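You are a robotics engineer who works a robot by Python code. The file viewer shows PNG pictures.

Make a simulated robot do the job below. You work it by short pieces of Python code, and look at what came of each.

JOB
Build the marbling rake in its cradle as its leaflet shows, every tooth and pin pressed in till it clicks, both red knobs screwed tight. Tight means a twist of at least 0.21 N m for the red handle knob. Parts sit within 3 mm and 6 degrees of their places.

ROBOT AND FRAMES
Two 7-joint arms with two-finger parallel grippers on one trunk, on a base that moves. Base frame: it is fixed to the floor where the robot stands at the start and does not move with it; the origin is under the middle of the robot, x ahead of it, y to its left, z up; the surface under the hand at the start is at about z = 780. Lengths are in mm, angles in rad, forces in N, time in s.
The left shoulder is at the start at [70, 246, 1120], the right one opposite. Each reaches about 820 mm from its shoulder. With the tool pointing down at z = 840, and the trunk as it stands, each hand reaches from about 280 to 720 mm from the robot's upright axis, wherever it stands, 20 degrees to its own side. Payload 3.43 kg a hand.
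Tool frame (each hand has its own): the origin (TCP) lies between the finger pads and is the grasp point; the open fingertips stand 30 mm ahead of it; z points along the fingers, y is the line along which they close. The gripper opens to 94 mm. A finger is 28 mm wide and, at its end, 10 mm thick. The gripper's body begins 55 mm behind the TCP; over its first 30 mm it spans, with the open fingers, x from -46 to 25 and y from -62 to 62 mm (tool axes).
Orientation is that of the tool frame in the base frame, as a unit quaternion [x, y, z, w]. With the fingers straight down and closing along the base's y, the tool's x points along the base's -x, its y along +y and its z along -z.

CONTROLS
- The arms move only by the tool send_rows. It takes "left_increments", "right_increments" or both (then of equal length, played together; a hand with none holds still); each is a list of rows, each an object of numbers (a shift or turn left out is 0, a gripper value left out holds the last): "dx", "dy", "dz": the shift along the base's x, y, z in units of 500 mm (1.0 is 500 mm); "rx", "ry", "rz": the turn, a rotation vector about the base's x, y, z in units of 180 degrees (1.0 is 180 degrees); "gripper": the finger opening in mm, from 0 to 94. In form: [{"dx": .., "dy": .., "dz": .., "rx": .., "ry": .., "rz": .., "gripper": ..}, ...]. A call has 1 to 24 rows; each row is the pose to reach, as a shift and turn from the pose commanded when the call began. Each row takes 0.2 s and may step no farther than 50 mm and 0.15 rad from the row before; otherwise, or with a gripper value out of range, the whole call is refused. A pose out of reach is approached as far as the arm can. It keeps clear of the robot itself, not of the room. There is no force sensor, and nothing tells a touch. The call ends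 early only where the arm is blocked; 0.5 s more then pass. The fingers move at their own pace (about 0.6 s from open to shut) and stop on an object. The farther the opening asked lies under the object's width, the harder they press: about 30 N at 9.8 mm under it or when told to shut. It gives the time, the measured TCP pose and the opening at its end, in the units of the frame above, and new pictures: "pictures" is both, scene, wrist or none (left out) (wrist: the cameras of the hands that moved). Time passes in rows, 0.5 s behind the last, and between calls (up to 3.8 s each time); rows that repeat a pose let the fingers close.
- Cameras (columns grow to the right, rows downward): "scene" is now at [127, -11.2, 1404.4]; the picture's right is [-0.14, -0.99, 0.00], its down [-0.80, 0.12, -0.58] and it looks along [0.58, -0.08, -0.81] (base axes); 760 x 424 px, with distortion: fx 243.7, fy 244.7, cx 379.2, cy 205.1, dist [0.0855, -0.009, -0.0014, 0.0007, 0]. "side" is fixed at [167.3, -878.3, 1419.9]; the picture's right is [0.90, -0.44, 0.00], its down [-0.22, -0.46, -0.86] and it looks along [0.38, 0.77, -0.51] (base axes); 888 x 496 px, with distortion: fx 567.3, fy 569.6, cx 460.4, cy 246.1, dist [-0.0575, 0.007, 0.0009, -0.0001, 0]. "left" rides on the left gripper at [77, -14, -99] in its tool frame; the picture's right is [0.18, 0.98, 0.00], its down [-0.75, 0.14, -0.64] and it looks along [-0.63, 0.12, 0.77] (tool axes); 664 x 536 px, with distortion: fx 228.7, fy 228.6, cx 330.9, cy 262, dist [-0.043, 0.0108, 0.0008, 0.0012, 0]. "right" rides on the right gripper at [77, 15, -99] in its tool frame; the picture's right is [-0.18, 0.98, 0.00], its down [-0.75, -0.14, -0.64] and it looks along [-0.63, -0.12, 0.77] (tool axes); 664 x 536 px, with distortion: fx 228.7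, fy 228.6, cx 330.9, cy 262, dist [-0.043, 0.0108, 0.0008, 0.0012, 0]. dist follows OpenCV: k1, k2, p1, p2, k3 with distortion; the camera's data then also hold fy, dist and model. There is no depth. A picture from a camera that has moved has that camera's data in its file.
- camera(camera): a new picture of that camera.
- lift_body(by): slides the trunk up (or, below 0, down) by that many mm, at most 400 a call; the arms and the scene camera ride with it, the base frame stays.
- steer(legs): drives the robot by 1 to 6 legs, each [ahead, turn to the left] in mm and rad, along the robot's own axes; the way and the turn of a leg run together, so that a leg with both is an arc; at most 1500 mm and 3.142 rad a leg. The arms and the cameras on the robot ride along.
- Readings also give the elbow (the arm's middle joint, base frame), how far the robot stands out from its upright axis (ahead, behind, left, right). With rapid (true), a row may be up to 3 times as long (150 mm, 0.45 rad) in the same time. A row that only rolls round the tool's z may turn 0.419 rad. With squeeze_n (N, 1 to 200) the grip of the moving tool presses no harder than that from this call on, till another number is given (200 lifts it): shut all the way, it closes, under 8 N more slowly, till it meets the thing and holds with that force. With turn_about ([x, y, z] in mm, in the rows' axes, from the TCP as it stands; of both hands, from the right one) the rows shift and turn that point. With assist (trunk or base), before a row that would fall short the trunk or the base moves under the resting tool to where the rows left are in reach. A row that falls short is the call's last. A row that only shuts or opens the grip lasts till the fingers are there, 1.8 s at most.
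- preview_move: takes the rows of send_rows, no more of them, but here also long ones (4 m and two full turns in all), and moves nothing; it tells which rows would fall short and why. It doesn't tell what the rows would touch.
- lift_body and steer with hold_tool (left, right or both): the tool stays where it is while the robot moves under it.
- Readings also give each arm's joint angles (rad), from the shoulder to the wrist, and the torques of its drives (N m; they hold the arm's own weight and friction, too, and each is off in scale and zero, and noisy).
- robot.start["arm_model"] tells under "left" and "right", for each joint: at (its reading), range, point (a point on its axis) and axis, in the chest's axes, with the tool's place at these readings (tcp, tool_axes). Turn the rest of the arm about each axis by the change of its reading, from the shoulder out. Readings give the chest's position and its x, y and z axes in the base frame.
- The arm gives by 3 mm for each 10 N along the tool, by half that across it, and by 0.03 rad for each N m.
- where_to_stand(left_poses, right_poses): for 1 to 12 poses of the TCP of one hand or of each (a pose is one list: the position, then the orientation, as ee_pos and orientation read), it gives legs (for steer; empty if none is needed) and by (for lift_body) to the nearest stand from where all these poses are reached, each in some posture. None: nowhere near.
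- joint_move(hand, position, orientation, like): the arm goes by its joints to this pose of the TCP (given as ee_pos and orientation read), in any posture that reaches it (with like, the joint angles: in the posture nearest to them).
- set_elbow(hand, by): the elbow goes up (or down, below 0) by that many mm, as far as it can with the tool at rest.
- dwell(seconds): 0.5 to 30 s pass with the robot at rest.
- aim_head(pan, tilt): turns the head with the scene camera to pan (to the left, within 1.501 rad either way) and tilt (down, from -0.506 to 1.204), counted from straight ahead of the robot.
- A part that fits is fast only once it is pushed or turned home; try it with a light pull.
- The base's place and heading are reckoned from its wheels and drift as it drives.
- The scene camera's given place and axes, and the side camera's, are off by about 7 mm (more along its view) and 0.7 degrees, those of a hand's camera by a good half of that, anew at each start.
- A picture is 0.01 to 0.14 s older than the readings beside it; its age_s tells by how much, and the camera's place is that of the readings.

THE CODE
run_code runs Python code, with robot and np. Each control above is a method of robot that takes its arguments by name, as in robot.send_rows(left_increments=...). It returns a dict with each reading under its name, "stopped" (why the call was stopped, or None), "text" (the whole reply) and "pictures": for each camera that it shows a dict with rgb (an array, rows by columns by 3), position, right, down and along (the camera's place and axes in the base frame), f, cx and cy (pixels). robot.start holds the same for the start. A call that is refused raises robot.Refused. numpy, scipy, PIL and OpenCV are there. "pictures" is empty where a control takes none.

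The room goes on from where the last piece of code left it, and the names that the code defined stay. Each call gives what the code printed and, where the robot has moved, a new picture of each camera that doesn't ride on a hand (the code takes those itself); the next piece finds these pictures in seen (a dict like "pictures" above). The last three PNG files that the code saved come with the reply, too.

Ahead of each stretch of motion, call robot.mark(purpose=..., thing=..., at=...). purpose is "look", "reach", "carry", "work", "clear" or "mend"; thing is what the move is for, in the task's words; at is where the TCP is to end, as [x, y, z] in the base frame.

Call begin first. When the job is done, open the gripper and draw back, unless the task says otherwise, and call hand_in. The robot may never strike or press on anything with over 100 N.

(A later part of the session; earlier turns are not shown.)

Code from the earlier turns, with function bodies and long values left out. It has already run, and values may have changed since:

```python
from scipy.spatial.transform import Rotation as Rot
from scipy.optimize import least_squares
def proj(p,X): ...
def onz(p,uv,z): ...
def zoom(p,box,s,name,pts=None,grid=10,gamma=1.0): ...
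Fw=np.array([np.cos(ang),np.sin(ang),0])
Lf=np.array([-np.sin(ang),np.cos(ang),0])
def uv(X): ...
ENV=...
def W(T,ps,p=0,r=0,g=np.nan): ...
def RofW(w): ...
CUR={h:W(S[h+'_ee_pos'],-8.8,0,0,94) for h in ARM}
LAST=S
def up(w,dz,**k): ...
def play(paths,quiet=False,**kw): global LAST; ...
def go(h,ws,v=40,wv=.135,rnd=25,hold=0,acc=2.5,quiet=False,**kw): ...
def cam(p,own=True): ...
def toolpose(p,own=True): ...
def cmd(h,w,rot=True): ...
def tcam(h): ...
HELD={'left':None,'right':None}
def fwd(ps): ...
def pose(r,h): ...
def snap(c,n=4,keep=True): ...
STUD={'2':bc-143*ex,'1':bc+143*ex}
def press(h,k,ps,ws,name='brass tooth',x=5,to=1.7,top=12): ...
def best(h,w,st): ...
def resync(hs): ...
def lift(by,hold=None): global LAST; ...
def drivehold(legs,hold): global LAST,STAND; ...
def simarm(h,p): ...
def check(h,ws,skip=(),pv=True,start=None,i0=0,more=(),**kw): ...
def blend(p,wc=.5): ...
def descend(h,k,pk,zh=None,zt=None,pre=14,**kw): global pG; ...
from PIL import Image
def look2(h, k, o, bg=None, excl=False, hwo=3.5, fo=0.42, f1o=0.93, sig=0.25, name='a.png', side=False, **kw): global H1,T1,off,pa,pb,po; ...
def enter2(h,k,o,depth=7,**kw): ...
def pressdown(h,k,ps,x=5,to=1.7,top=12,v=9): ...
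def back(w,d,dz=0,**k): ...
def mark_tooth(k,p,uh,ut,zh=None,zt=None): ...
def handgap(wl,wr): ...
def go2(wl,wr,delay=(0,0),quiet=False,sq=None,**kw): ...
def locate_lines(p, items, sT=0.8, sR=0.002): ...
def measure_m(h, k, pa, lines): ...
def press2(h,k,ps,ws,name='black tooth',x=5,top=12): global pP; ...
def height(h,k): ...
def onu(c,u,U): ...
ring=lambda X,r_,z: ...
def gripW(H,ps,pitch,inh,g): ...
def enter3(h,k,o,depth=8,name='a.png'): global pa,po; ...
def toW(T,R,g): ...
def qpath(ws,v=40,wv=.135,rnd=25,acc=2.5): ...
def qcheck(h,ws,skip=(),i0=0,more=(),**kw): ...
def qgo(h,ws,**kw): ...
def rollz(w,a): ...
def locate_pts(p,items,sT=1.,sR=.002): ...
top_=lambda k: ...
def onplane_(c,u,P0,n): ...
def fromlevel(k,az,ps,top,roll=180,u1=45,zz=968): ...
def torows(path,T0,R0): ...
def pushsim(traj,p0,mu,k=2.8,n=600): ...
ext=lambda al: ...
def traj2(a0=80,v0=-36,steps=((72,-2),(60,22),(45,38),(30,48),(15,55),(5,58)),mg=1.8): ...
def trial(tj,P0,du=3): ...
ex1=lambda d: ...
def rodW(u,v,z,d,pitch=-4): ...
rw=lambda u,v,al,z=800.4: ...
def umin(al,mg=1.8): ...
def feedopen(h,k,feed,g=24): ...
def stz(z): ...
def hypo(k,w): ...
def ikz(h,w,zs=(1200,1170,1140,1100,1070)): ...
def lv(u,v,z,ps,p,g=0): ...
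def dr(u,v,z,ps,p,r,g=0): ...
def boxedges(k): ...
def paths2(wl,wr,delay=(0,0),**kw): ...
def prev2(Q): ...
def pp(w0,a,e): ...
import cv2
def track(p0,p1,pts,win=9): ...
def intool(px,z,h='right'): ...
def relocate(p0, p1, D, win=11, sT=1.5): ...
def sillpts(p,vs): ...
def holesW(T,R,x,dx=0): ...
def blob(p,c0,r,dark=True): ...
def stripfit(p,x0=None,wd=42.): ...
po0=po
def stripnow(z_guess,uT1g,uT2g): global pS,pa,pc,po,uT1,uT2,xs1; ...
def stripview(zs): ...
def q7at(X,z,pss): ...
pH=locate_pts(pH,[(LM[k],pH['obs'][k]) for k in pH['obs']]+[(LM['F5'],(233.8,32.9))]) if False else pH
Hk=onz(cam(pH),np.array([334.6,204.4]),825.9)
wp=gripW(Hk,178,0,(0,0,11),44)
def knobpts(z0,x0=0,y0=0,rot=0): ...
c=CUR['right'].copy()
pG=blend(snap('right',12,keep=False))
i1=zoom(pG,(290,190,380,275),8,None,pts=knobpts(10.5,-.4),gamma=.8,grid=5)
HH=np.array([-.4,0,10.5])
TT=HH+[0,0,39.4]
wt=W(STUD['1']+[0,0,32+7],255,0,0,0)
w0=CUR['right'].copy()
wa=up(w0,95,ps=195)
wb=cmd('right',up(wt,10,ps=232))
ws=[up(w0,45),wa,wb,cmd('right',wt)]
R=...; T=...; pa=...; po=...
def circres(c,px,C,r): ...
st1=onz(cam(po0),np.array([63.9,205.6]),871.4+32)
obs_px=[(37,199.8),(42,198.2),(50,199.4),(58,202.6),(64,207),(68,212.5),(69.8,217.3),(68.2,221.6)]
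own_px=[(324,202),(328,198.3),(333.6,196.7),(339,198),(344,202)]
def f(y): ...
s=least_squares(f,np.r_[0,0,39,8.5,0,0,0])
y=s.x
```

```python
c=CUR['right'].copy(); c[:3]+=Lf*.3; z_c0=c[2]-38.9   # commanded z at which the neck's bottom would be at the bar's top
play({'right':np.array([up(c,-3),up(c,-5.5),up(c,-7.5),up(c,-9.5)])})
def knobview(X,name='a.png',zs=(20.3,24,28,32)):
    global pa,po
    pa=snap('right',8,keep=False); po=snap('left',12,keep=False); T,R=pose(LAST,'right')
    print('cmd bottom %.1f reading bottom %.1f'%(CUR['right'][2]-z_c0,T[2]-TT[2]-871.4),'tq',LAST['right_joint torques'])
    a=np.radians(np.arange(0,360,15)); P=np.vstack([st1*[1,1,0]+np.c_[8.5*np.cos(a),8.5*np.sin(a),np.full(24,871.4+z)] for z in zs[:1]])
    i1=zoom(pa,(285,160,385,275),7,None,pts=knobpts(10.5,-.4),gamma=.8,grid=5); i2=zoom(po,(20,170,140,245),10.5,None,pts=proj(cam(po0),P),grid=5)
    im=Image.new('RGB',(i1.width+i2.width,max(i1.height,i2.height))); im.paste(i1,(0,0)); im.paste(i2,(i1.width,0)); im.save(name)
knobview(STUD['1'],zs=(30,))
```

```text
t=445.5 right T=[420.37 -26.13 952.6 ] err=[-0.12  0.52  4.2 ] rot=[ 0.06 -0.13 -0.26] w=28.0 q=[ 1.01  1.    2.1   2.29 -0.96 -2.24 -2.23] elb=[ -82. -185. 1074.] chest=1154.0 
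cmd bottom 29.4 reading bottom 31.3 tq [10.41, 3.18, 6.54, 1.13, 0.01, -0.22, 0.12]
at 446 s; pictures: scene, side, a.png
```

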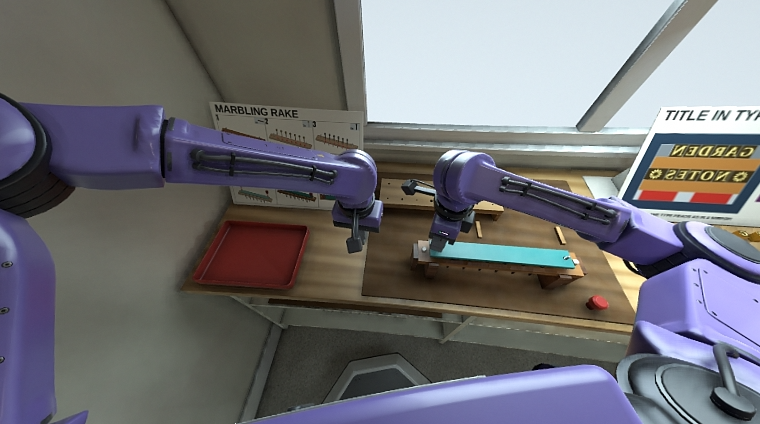

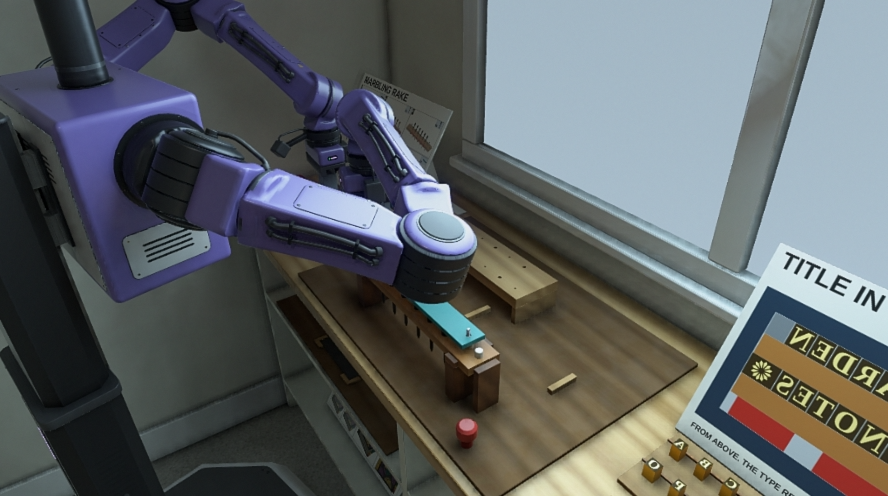

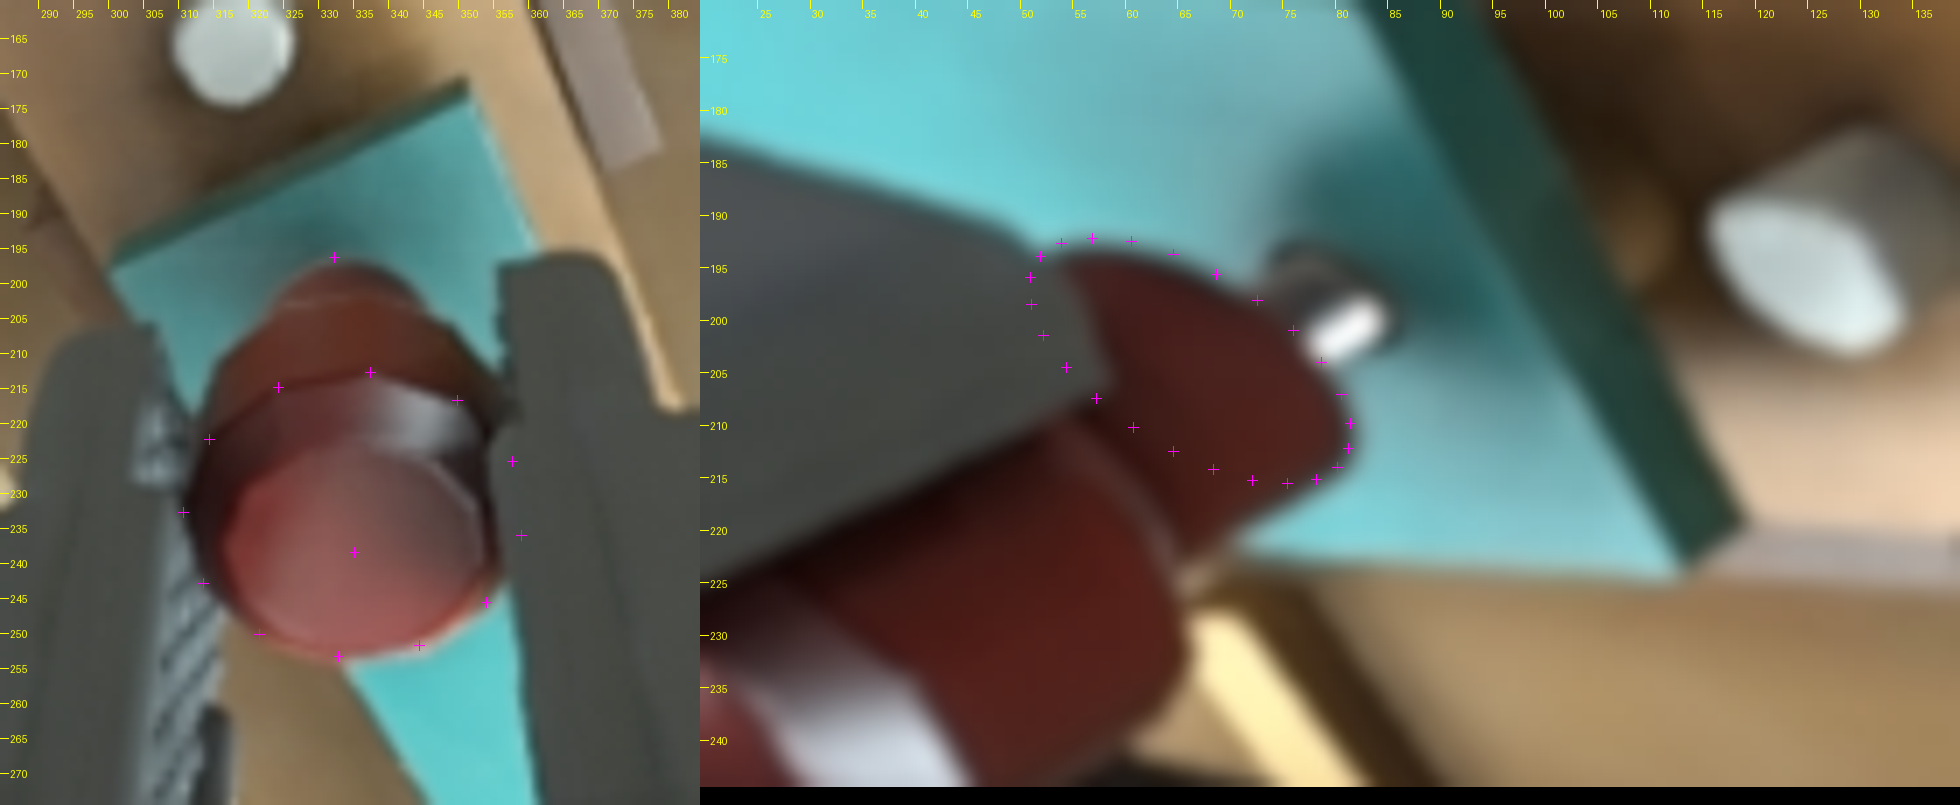

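```python
c=CUR['right'].copy(); play({'right':np.array([up(c,-1.5),up(c,-3)])})
knobview(STUD['1'],zs=(28,))
def neckz(p,z0=28,show=True):
    # height of the neck's lower rim in the observer picture (red/teal edge)
    a=p['rgb'].astype(float); s=a[...,0]-a[...,1]; c=cam(po0); out=[]
    from scipy.ndimage import map_coordinates
    for ang in (-35,-25,35,45,55):
        d=fwd(118+ang); zs=np.arange(z0-7,z0+7,.05); u=proj(c,[st1*[1,1,0]+d*8.5+[0,0,871.4+z] for z in zs]); v=map_coordinates(s,[u[:,1],u[:,0]],order=1)
        lo,hi=np.percentile(v[:40],50),np.percentile(v[-40:],50); i=np.where(v<(lo+hi)/2)[0]; out.append(zs[i[-1]] if len(i) and hi-lo>25 else np.nan)
    if show: print('neck rim z',np.round(out,1),np.nanmedian(out))
    return np.nanmedian(out)
neckz(po)
```

```text
t=446.4 right T=[420.18 -26.93 947.6 ] err=[-0.31 -0.28  2.2 ] rot=[ 0.06 -0.13 -0.26] w=28.0 q=[ 1.    1.    2.1   2.29 -0.97 -2.24 -2.23] elb=[ -81. -184. 1072.] chest=1154.0 
cmd bottom 26.4 reading bottom 26.3 tq [9.62, 3.16, 6.74, 1.01, -0.25, -0.08, 0.04]
neck rim z [27.5 27.3 27.9 28.  28. ] 27.900000000000098
at 446 s; pictures: scene, side, a.png
```

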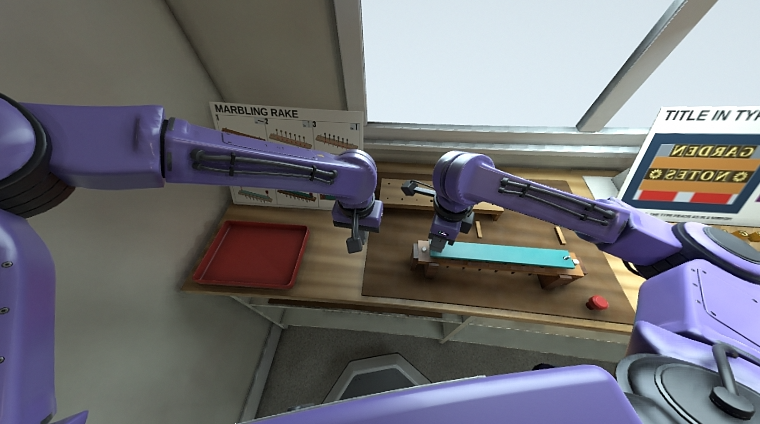

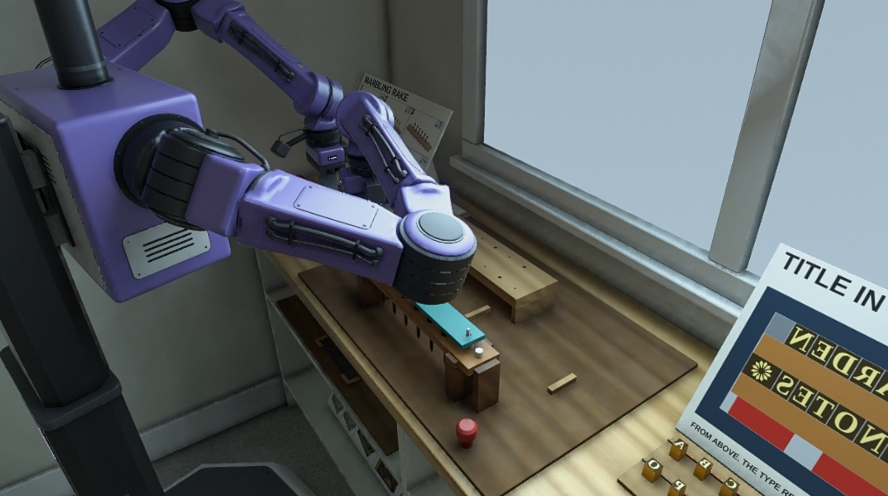

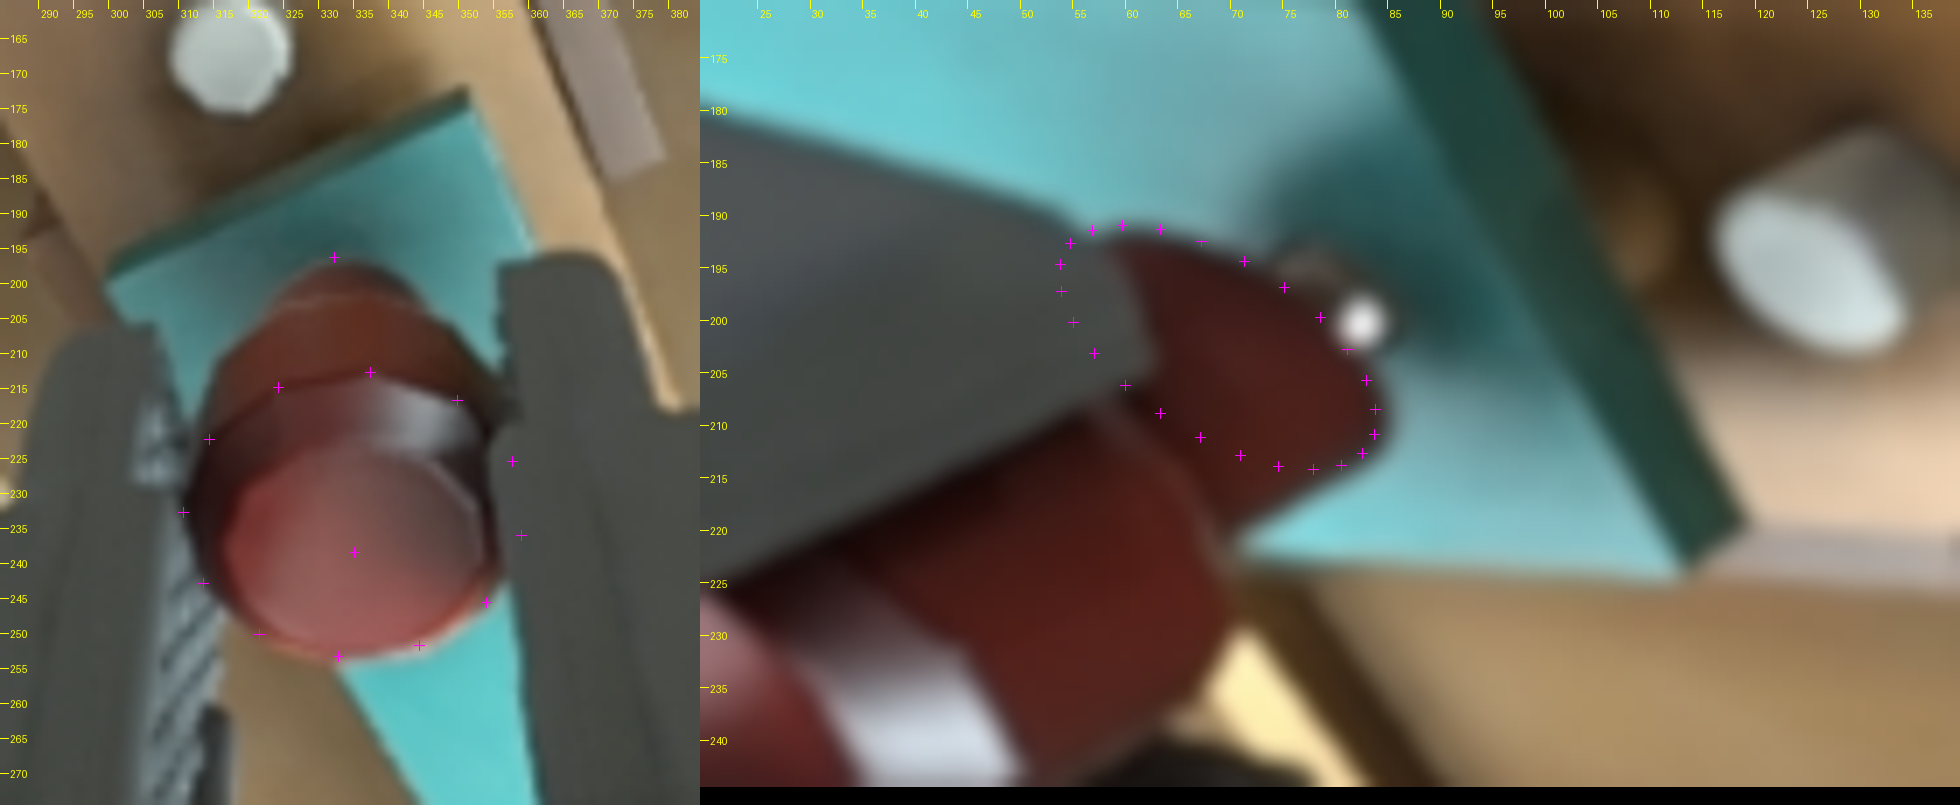

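```python
c=CUR['right'].copy(); play({'right':np.array([up(c,-1.8),up(c,-3.5)])})
knobview(STUD['1'],zs=(25,)); neckz(po,25)
```

```text
t=447.0 right T=[420.69 -28.22 945.8 ] err=[ 0.2  -1.58  3.9 ] rot=[-0.03 -0.21 -0.26] w=28.0 q=[ 1.    1.    2.1   2.29 -0.98 -2.24 -2.23] elb=[ -80. -182. 1070.] chest=1154.0 
cmd bottom 22.9 reading bottom 24.5 tq [8.97, 3.53, 6.67, 1.27, 0.28, 0.21, 0.02]
neck rim z [24.  24.  23.8 24.  25. ] 24.000000000000085
at 447 s; pictures: scene, side, a.png
```

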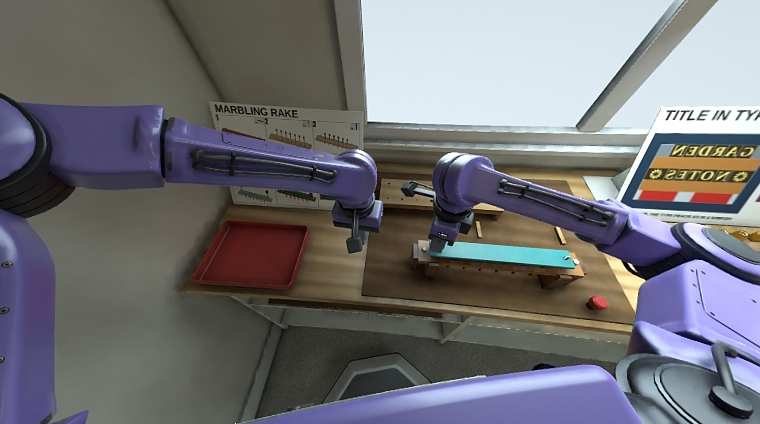

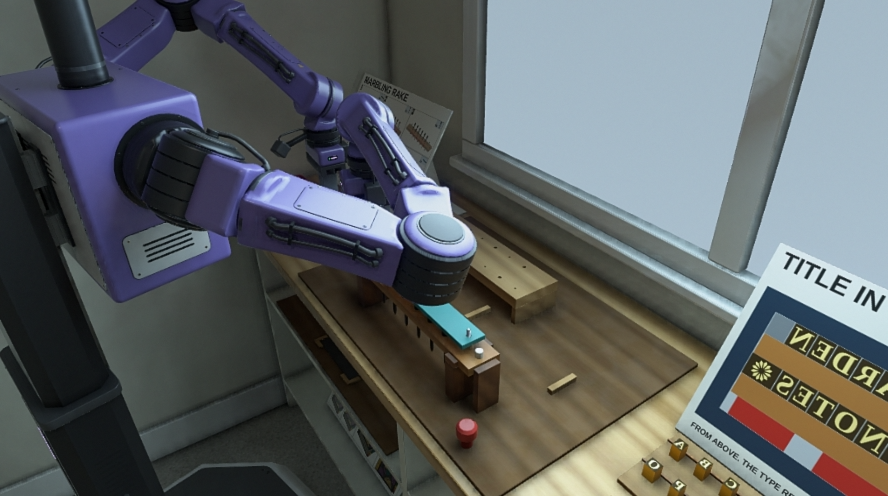

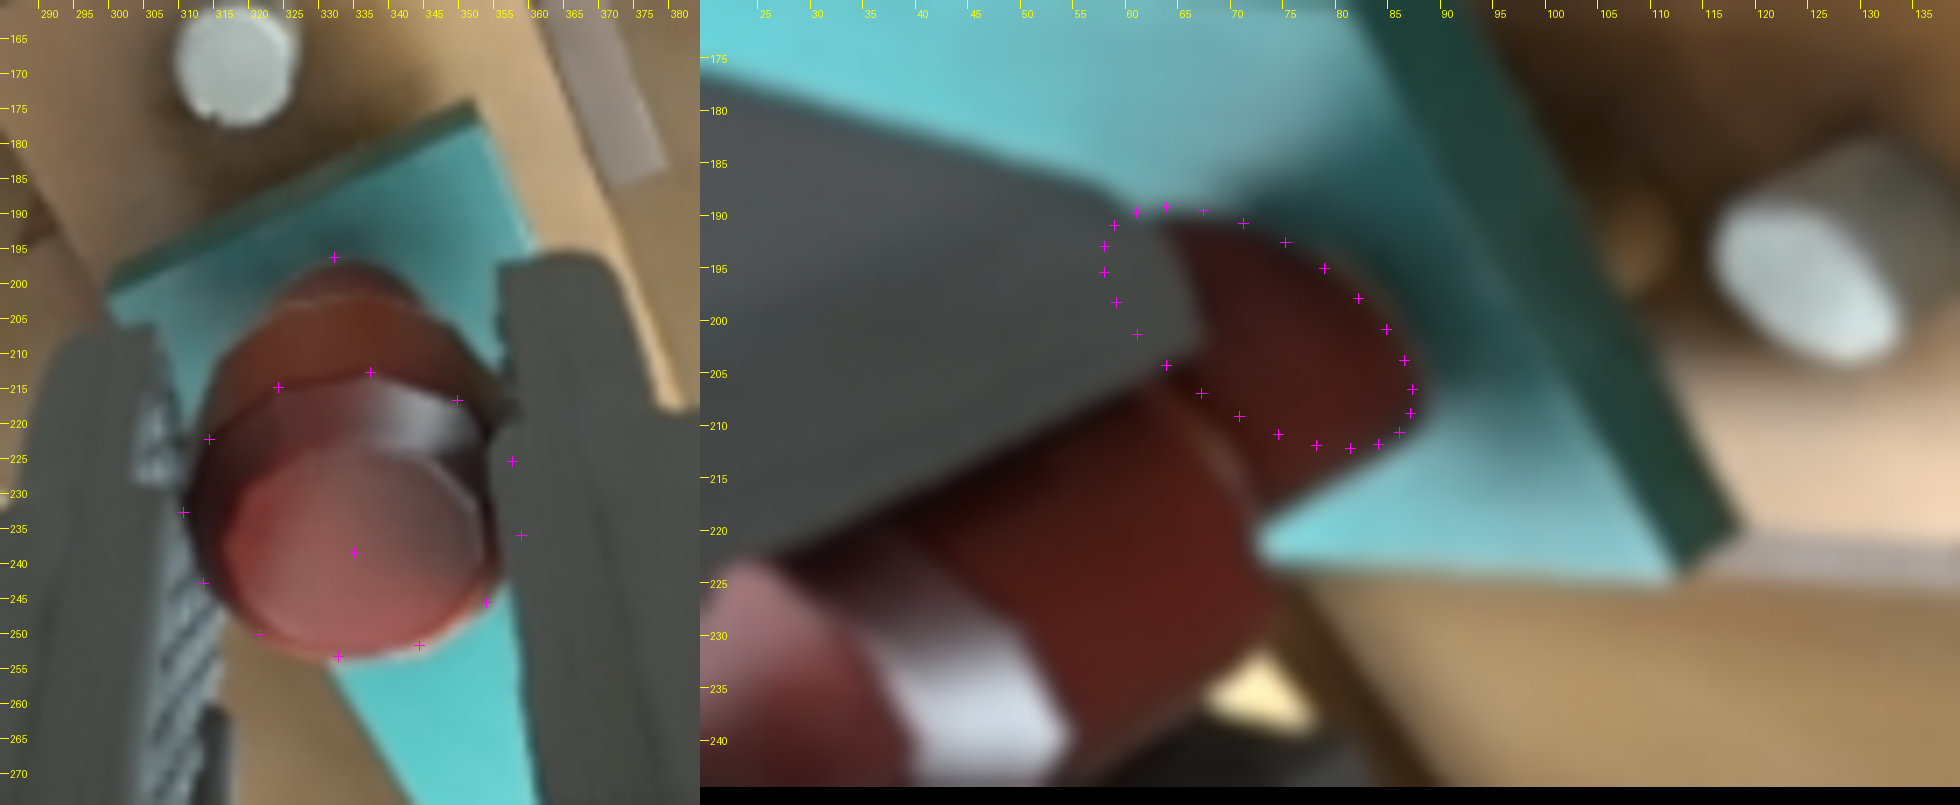

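```python
ECC=np.array([-.4,0,0])
def turnrows(ps1,feed,step=17.,g=None,w0=None):
    w0=CUR['right'].copy() if w0 is None else w0; n=int(np.ceil(abs(ps1-w0[3])/step))+1
    vv=np.ones(n); vv[0]=vv[-1]=.5; f=np.cumsum(vv)/vv.sum(); C=w0[:3]+RofW(w0)@ECC; out=[]
    for x in f:
        w=w0.copy(); w[3]=w0[3]+x*(ps1-w0[3]); w[:3]=C-RofW(w)@ECC; w[2]-=x*feed
        if g is not None: w[6]=g
        out.append(w)
    return np.array(out)
robot.mark(purpose='work',thing='first red knob: screw tight',at=up(CUR['right'],-3)[:3].tolist())
p=np.vstack([[up(CUR['right'],-.8)],turnrows(CUR['right'][3]-150,1.0,w0=up(CUR['right'],-.8))])
try: play({'right':p}); knobview(STUD['1'],zs=(23,)); neckz(po,23)
except robot.Refused as e: print('refused',e)
```

```text
t=449.8 right T=[420.   -28.63 944.6 ] err=[-0.61 -1.22  4.5 ] rot=[-0.13  0.13  0.12] w=28.0 q=[ 1.32  1.07  1.76  2.28 -1.02 -2.    0.26] elb=[ -74. -190. 1122.] chest=1155.5 
cmd bottom 21.1 reading bottom 23.3 tq [9.1, 1.24, 5.64, 0.75, 0.05, 0.41, 0.16]
neck rim z [22.1 22.2 24.  24.6  nan] 23.1000000000001
at 450 s; pictures: scene, side, a.png
```

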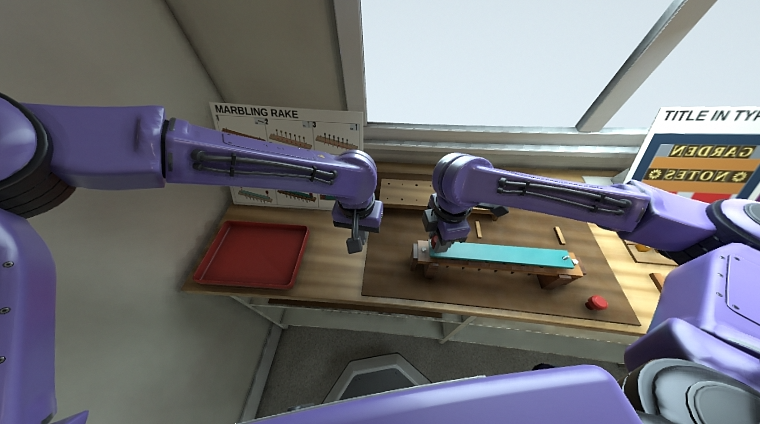

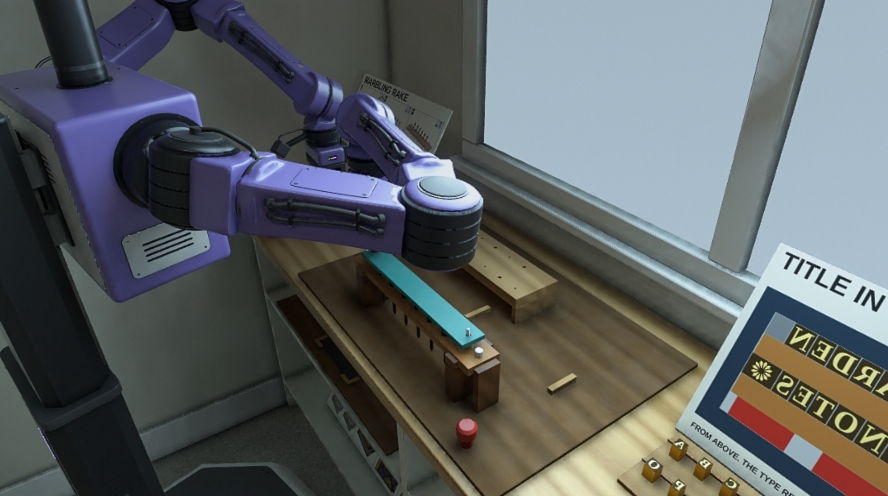

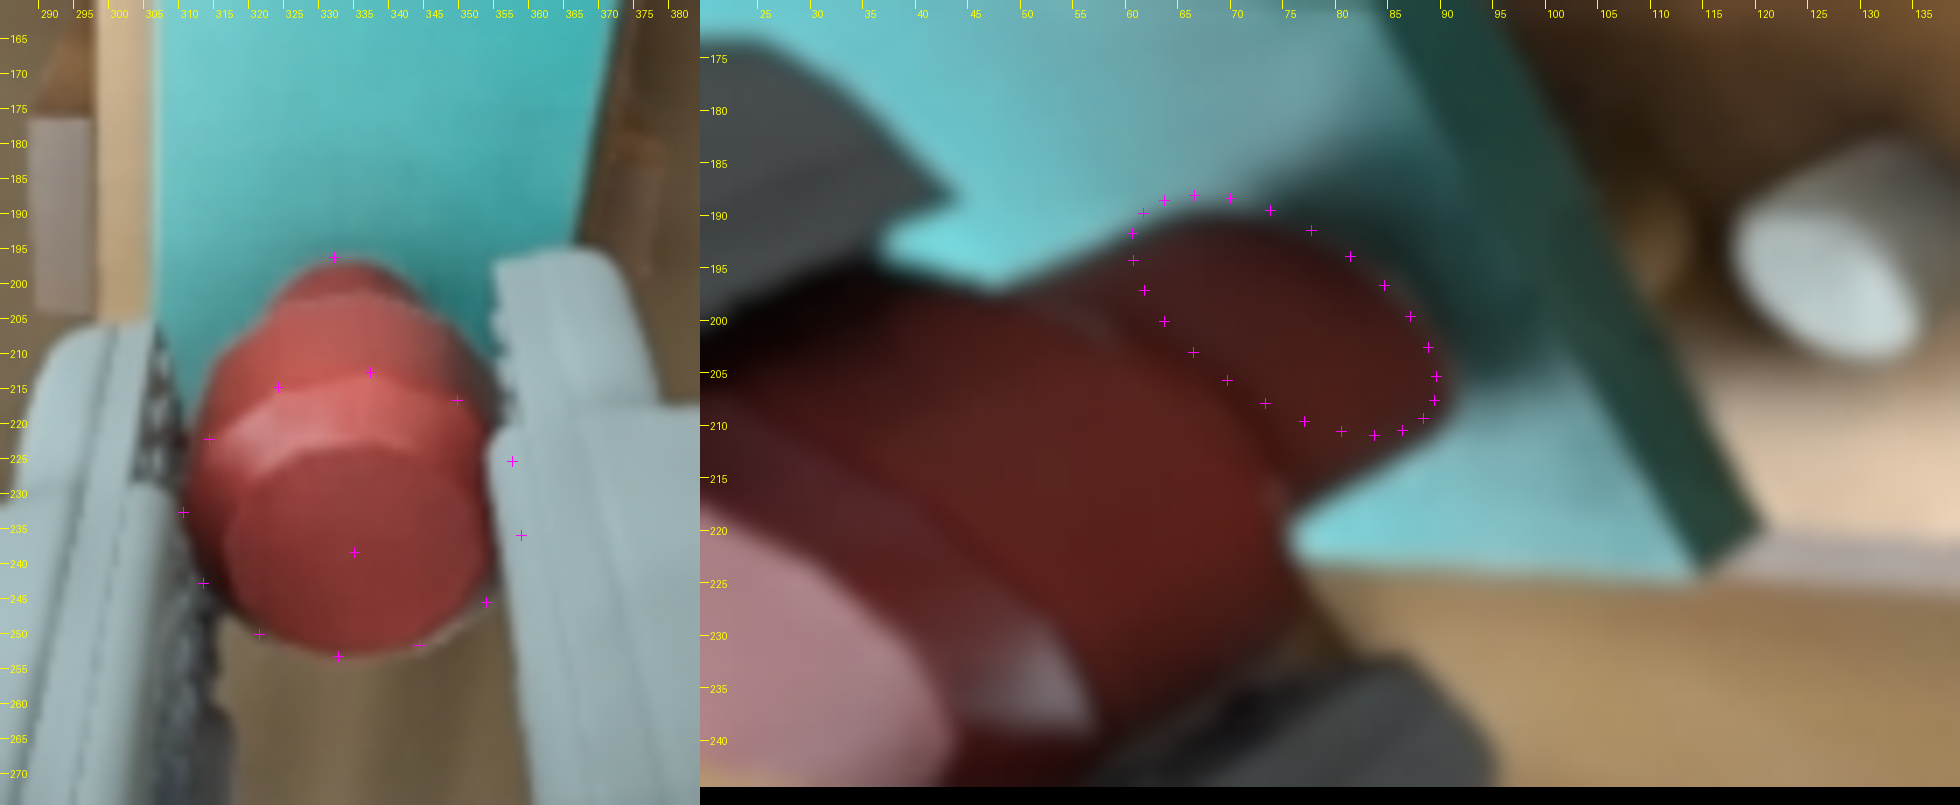

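```python
poE=po0
def barshift(p):
    # E1's bright top in the observer picture -> how far the bar has slid
    g=p['rgb'].astype(float)[180:210,108:145,2]; m=np.clip((g-(g.max()*.55))/(g.max()*.15),0,1); m[:, :]*=(p['rgb'][180:210,108:145,2]>=p['rgb'][180:210,108:145,0].astype(int)-6)
    n,lab=cv2.connectedComponents((m>0).astype(np.uint8)); m*=lab==lab[16,17]; yy,xx=np.mgrid[180:210,108:145]; u=np.array([(m*xx).sum(),(m*yy).sum()])/m.sum()
    return u,onz(cam(po0),u,883.4)
uE0,XE0=barshift(po0); st10=st1.copy()
def neck(z0):
    global st1
    u,X=barshift(po); st1=st10+(X-XE0); print('bar slid',(uv(X)-uv(XE0))[:2].round(2)); return neckz(po,z0)
neck(23)
play({'right':turnrows(-45,.3)}); po=snap('left',12,keep=False); z=neck(23); knobview(STUD['1'],zs=(z,))
```

```text
bar slid [1.04 1.11]
neck rim z [23.3 23.1 23.2 23.4 23.6] 23.250000000000103
t=452.4 right T=[419.46 -25.24 944.8 ] err=[-0.66  1.57  5.  ] rot=[0.12 0.07 0.06] w=28.0 q=[ 1.62  1.07  1.46  2.29 -1.02 -1.82  2.81] elb=[ -71. -191. 1155.] chest=1152.2 
bar slid [1.31 0.83]
neck rim z [22.9 22.7 22.7 23.1 23.5] 22.900000000000098
cmd bottom 20.8 reading bottom 23.5 tq [9.24, 0.23, 5.57, -0.17, -0.29, 0.0, 0.15]
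at 452 s; pictures: scene, side, a.png
```

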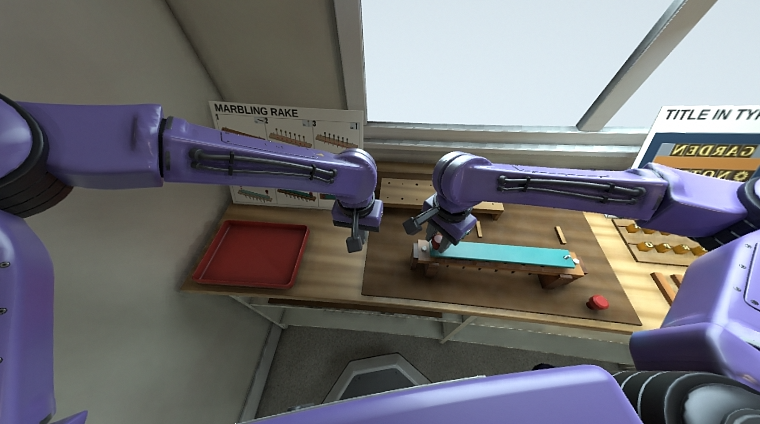

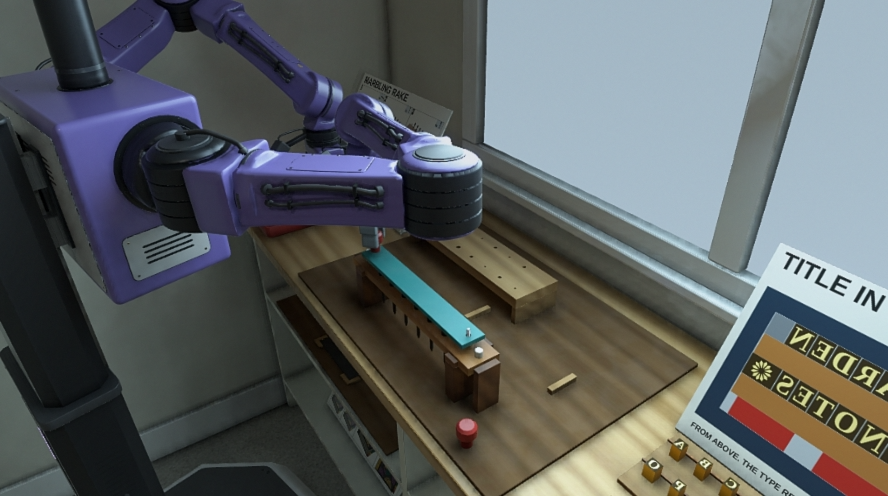

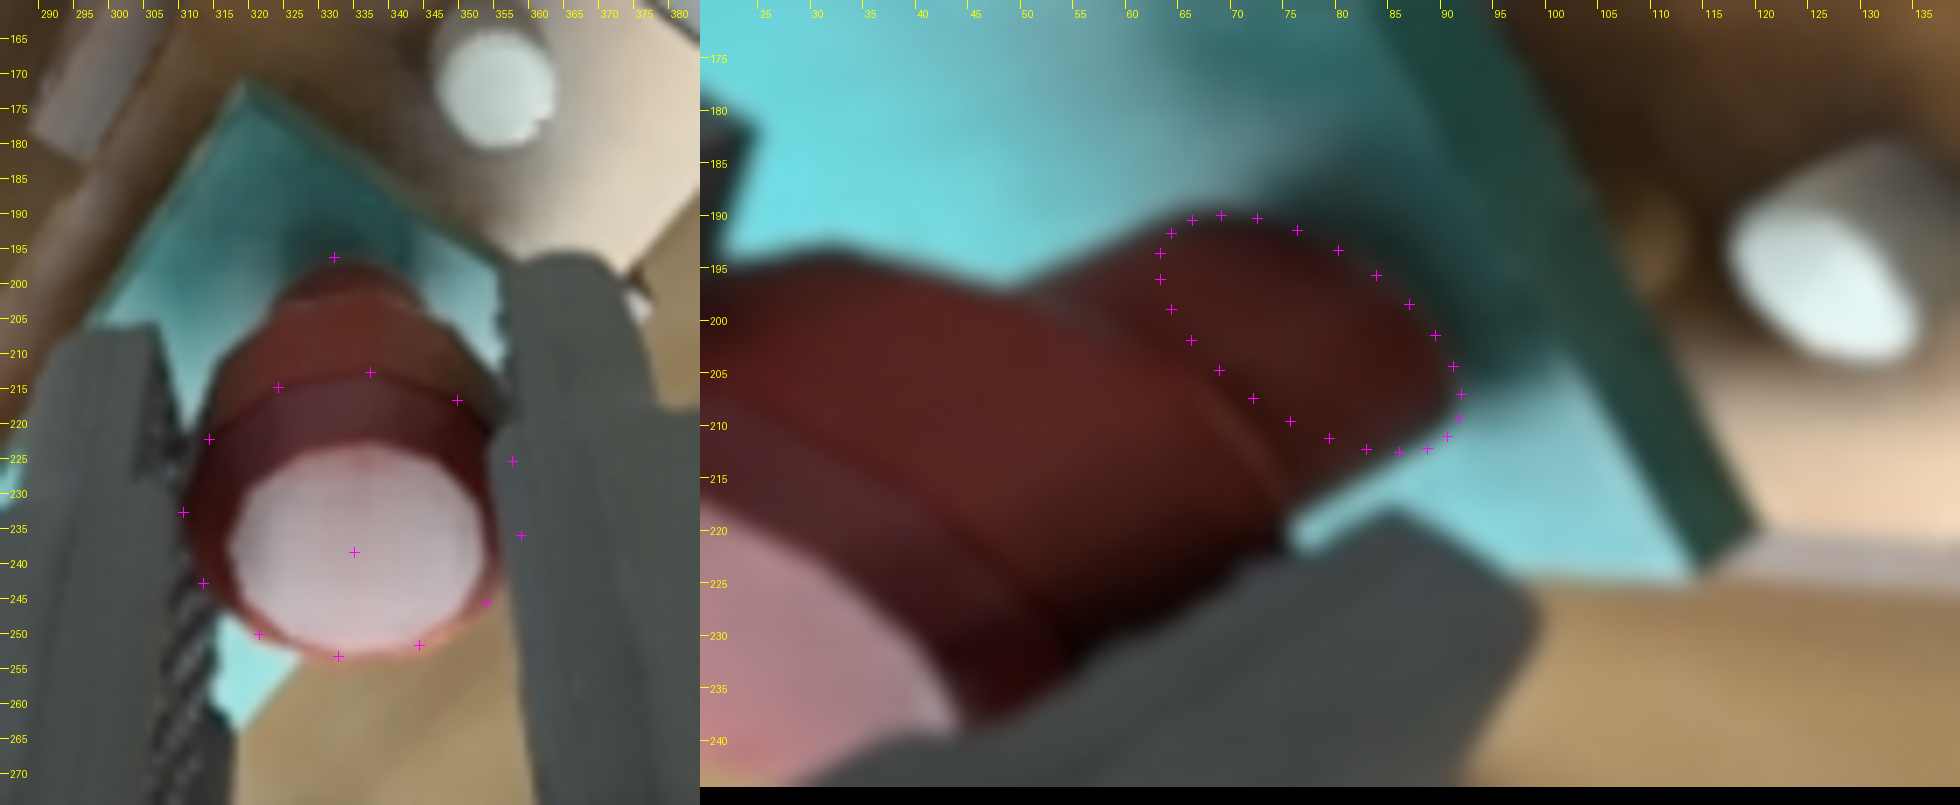

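```python
def rewind(ps1,dz=0,shift=np.zeros(3),sq=15,g=40):
    global ECC
    w0=CUR['right'].copy(); o=up(w0,0,g=g); ECC0=ECC.copy(); C=w0[:3]+RofW(w0)@ECC+shift; ECC=np.zeros(3)
    p=turnrows(ps1,-dz,step=23,g=g,w0=o); f=np.linspace(0,1,len(p)+1)[1:]; p[:,:2]+=f[:,None]*(C-w0[:3])[:2]
    play({'right':np.vstack([[o],p,[p[-1]],[up(p[-1],0,g=0)]])},squeeze_n=sq)
rewind(255,dz=1.0,shift=-Fw*.3)
knobview(STUD['1'],'b.png',zs=(z,)); z=neck(23)
play({'right':turnrows(-45,1.0,step=20)}); po=snap('left',12,keep=False); z=neck(22); knobview(STUD['1'],zs=(z,))
```

```text
t=457.5 right T=[419.78 -26.33 945.3 ] err=[-0.38  0.76  4.5 ] rot=[-0.18 -0.04 -0.11] w=28.1 q=[ 0.97  1.    2.11  2.28 -0.99 -2.24 -2.23] elb=[ -82. -180. 1067.] chest=1156.6 
cmd bottom 21.8 reading bottom 24.0 tq [10.08, 4.35, 6.47, 1.43, 0.02, -0.04, 0.09]
bar slid [0.92 0.5 ]
neck rim z [23.  22.8 22.2 21.6 21.5] 22.150000000000087
t=461.4 right T=[419.68 -26.73 942.7 ] err=[-0.48  0.36  2.9 ] rot=[ 0.09 -0.04 -0.31] w=28.1 q=[ 1.58  1.07  1.49  2.28 -1.04 -1.83  2.81] elb=[ -72. -193. 1158.] chest=1157.0 
bar slid [1.35 0.4 ]
neck rim z [22.  21.8 21.9 21.7 21.9] 21.850000000000097
cmd bottom 20.8 reading bottom 21.4 tq [9.59, 0.23, 5.82, 0.22, -0.04, -0.05, 0.11]
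at 461 s; pictures: scene, side, b.png, a.png
```

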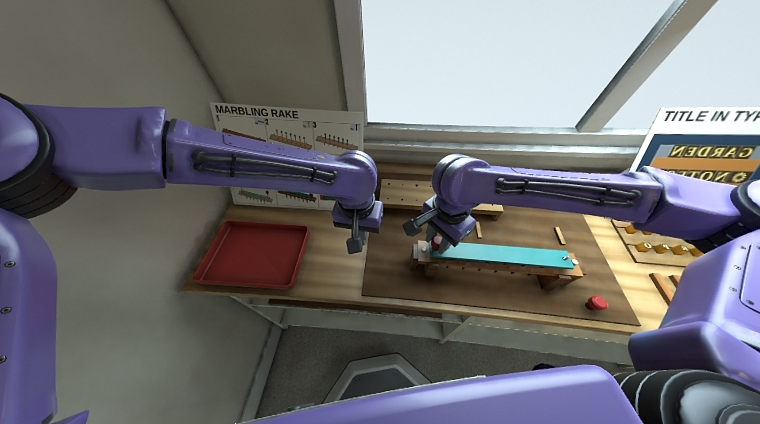

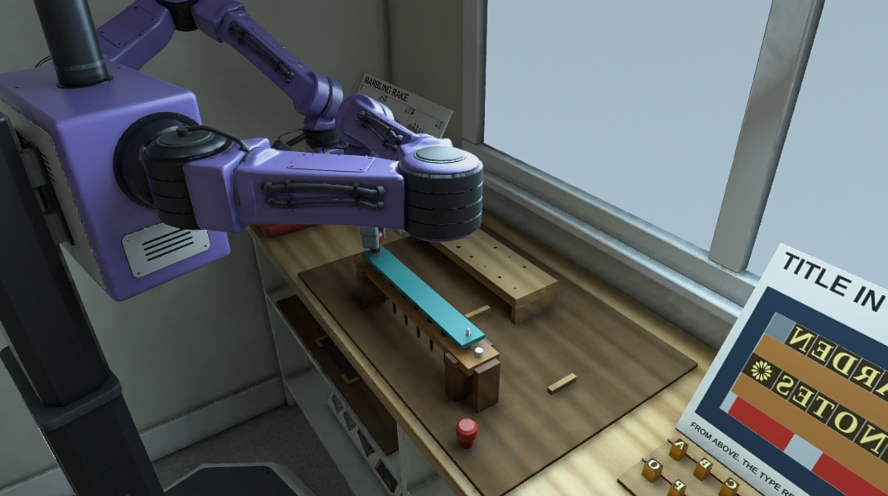

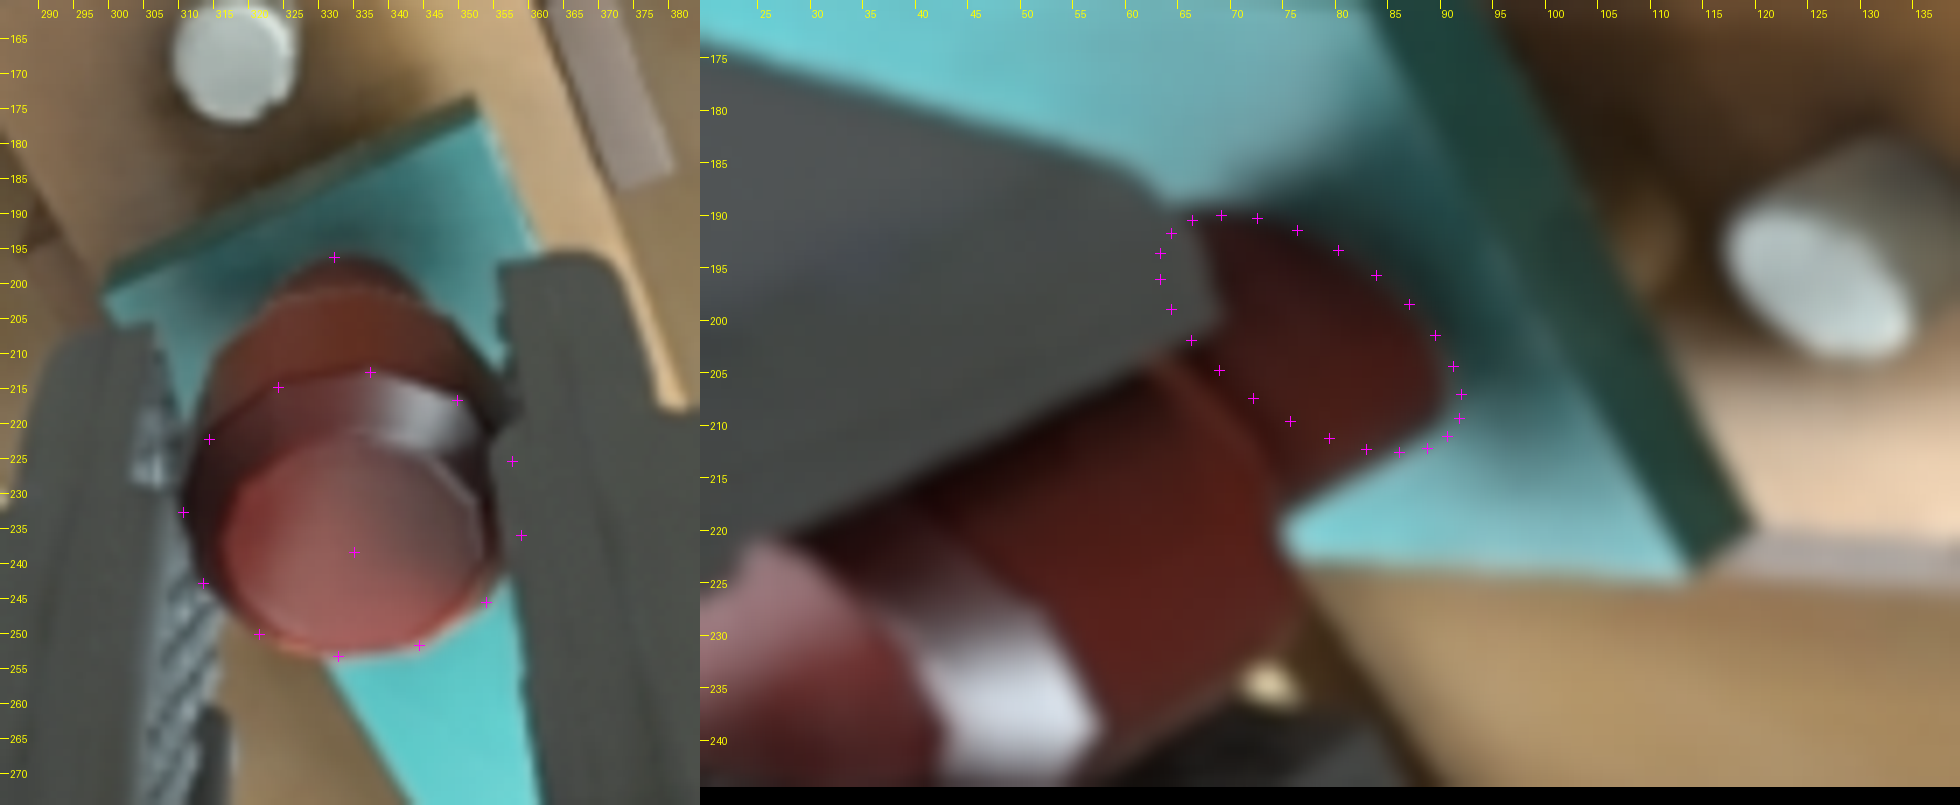

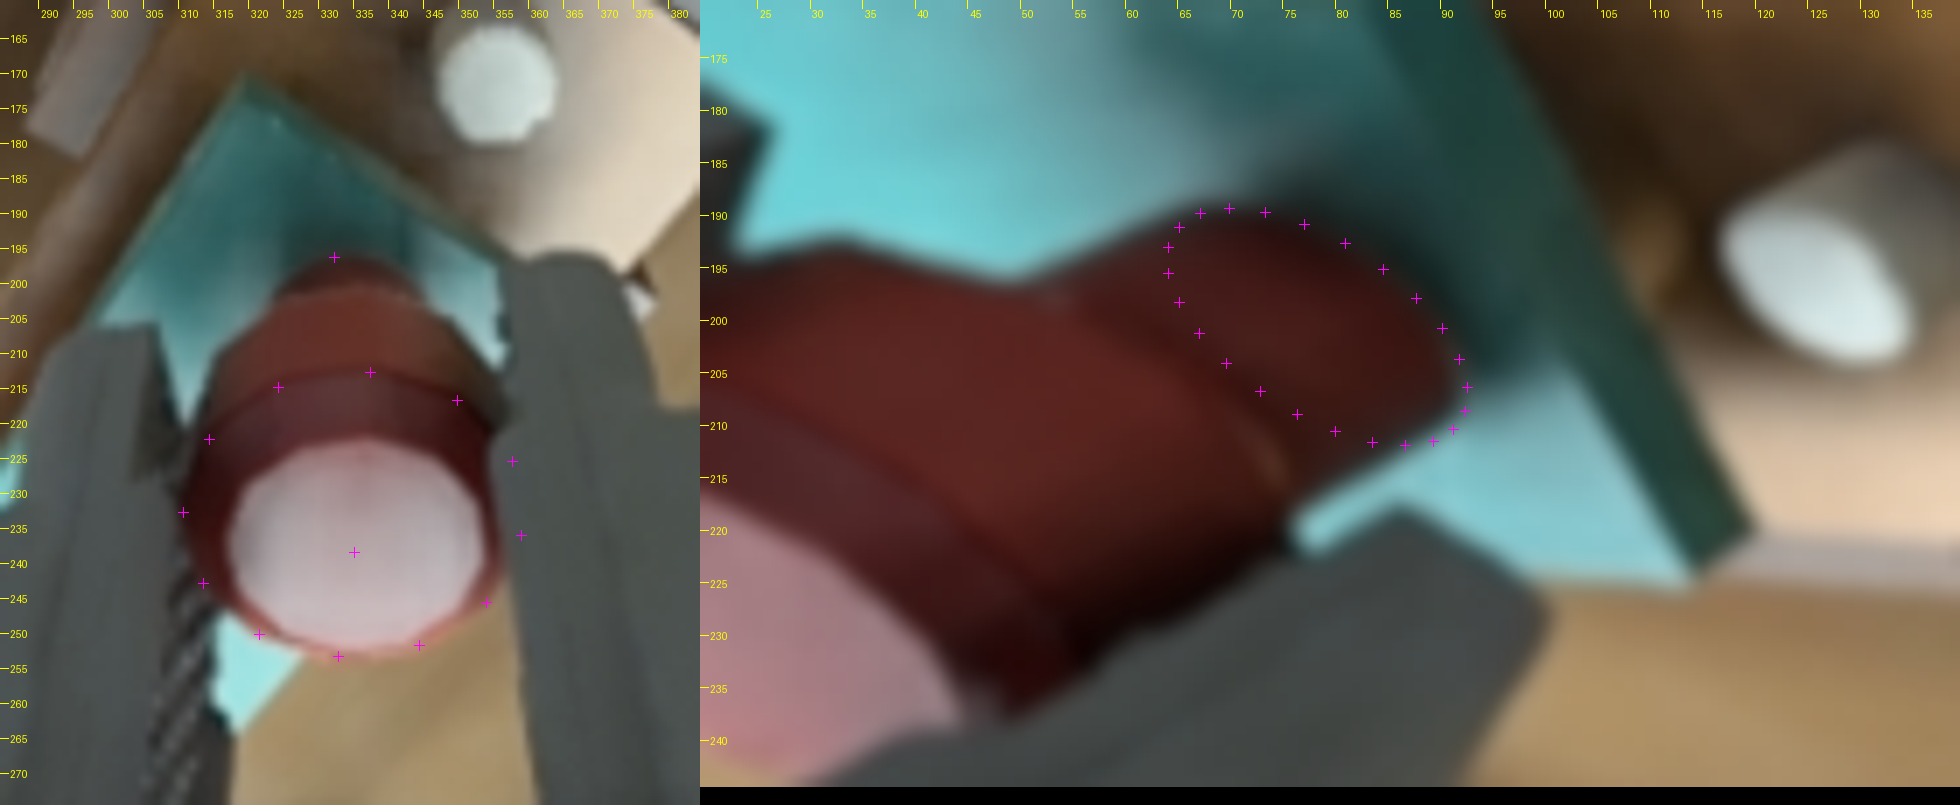

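```python
def tq7(): return LAST['right_joint torques'][6]
def stroke(ps_end,chunk,pitch=1.25,lim=.24,step=20):
    # clockwise in chunks, stop when the wrist's torque rises
    while CUR['right'][3]>ps_end+1:
        d=min(chunk,CUR['right'][3]-ps_end); play({'right':turnrows(CUR['right'][3]-d,pitch*d/360,step=step)},quiet=True)
        T,R=pose(LAST,'right'); lag=np.degrees(Rot.from_matrix(R@RofW(CUR['right']).T).as_rotvec()[2])
        print('heading %.0f torque %.2f lag %.2f width %.1f dz %.1f'%(CUR['right'][3],tq7(),lag,LAST['right_gripper_width'],T[2]-CUR['right'][2]))
        if tq7()>lim or LAST['right_gripper_width']>28.6: return True
    return False
rewind(255,dz=.3)
hit=stroke(-45,150); po=snap('left',12,keep=False); z=neck(21); knobview(STUD['1'],zs=(z,))
```

```text
t=466.2 right T=[419.59 -27.43 942.4 ] err=[-0.57 -0.35  2.3 ] rot=[-0.1   0.04  0.05] w=28.4 q=[ 0.99  1.    2.09  2.28 -0.99 -2.22 -2.24] elb=[ -81. -184. 1069.] chest=1154.7 
heading 105 torque 0.14 lag 0.04 width 28.0 dz 2.3
heading -45 torque 0.07 lag -0.05 width 28.0 dz 2.3
bar slid [1.23 0.39]
neck rim z [21.5 21.4 20.7 20.7 20.6] 20.700000000000095
cmd bottom 20.1 reading bottom 20.1 tq [10.82, 1.01, 7.92, 0.32, 0.07, -0.02, 0.07]
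at 471 s; pictures: scene, side, a.png
```

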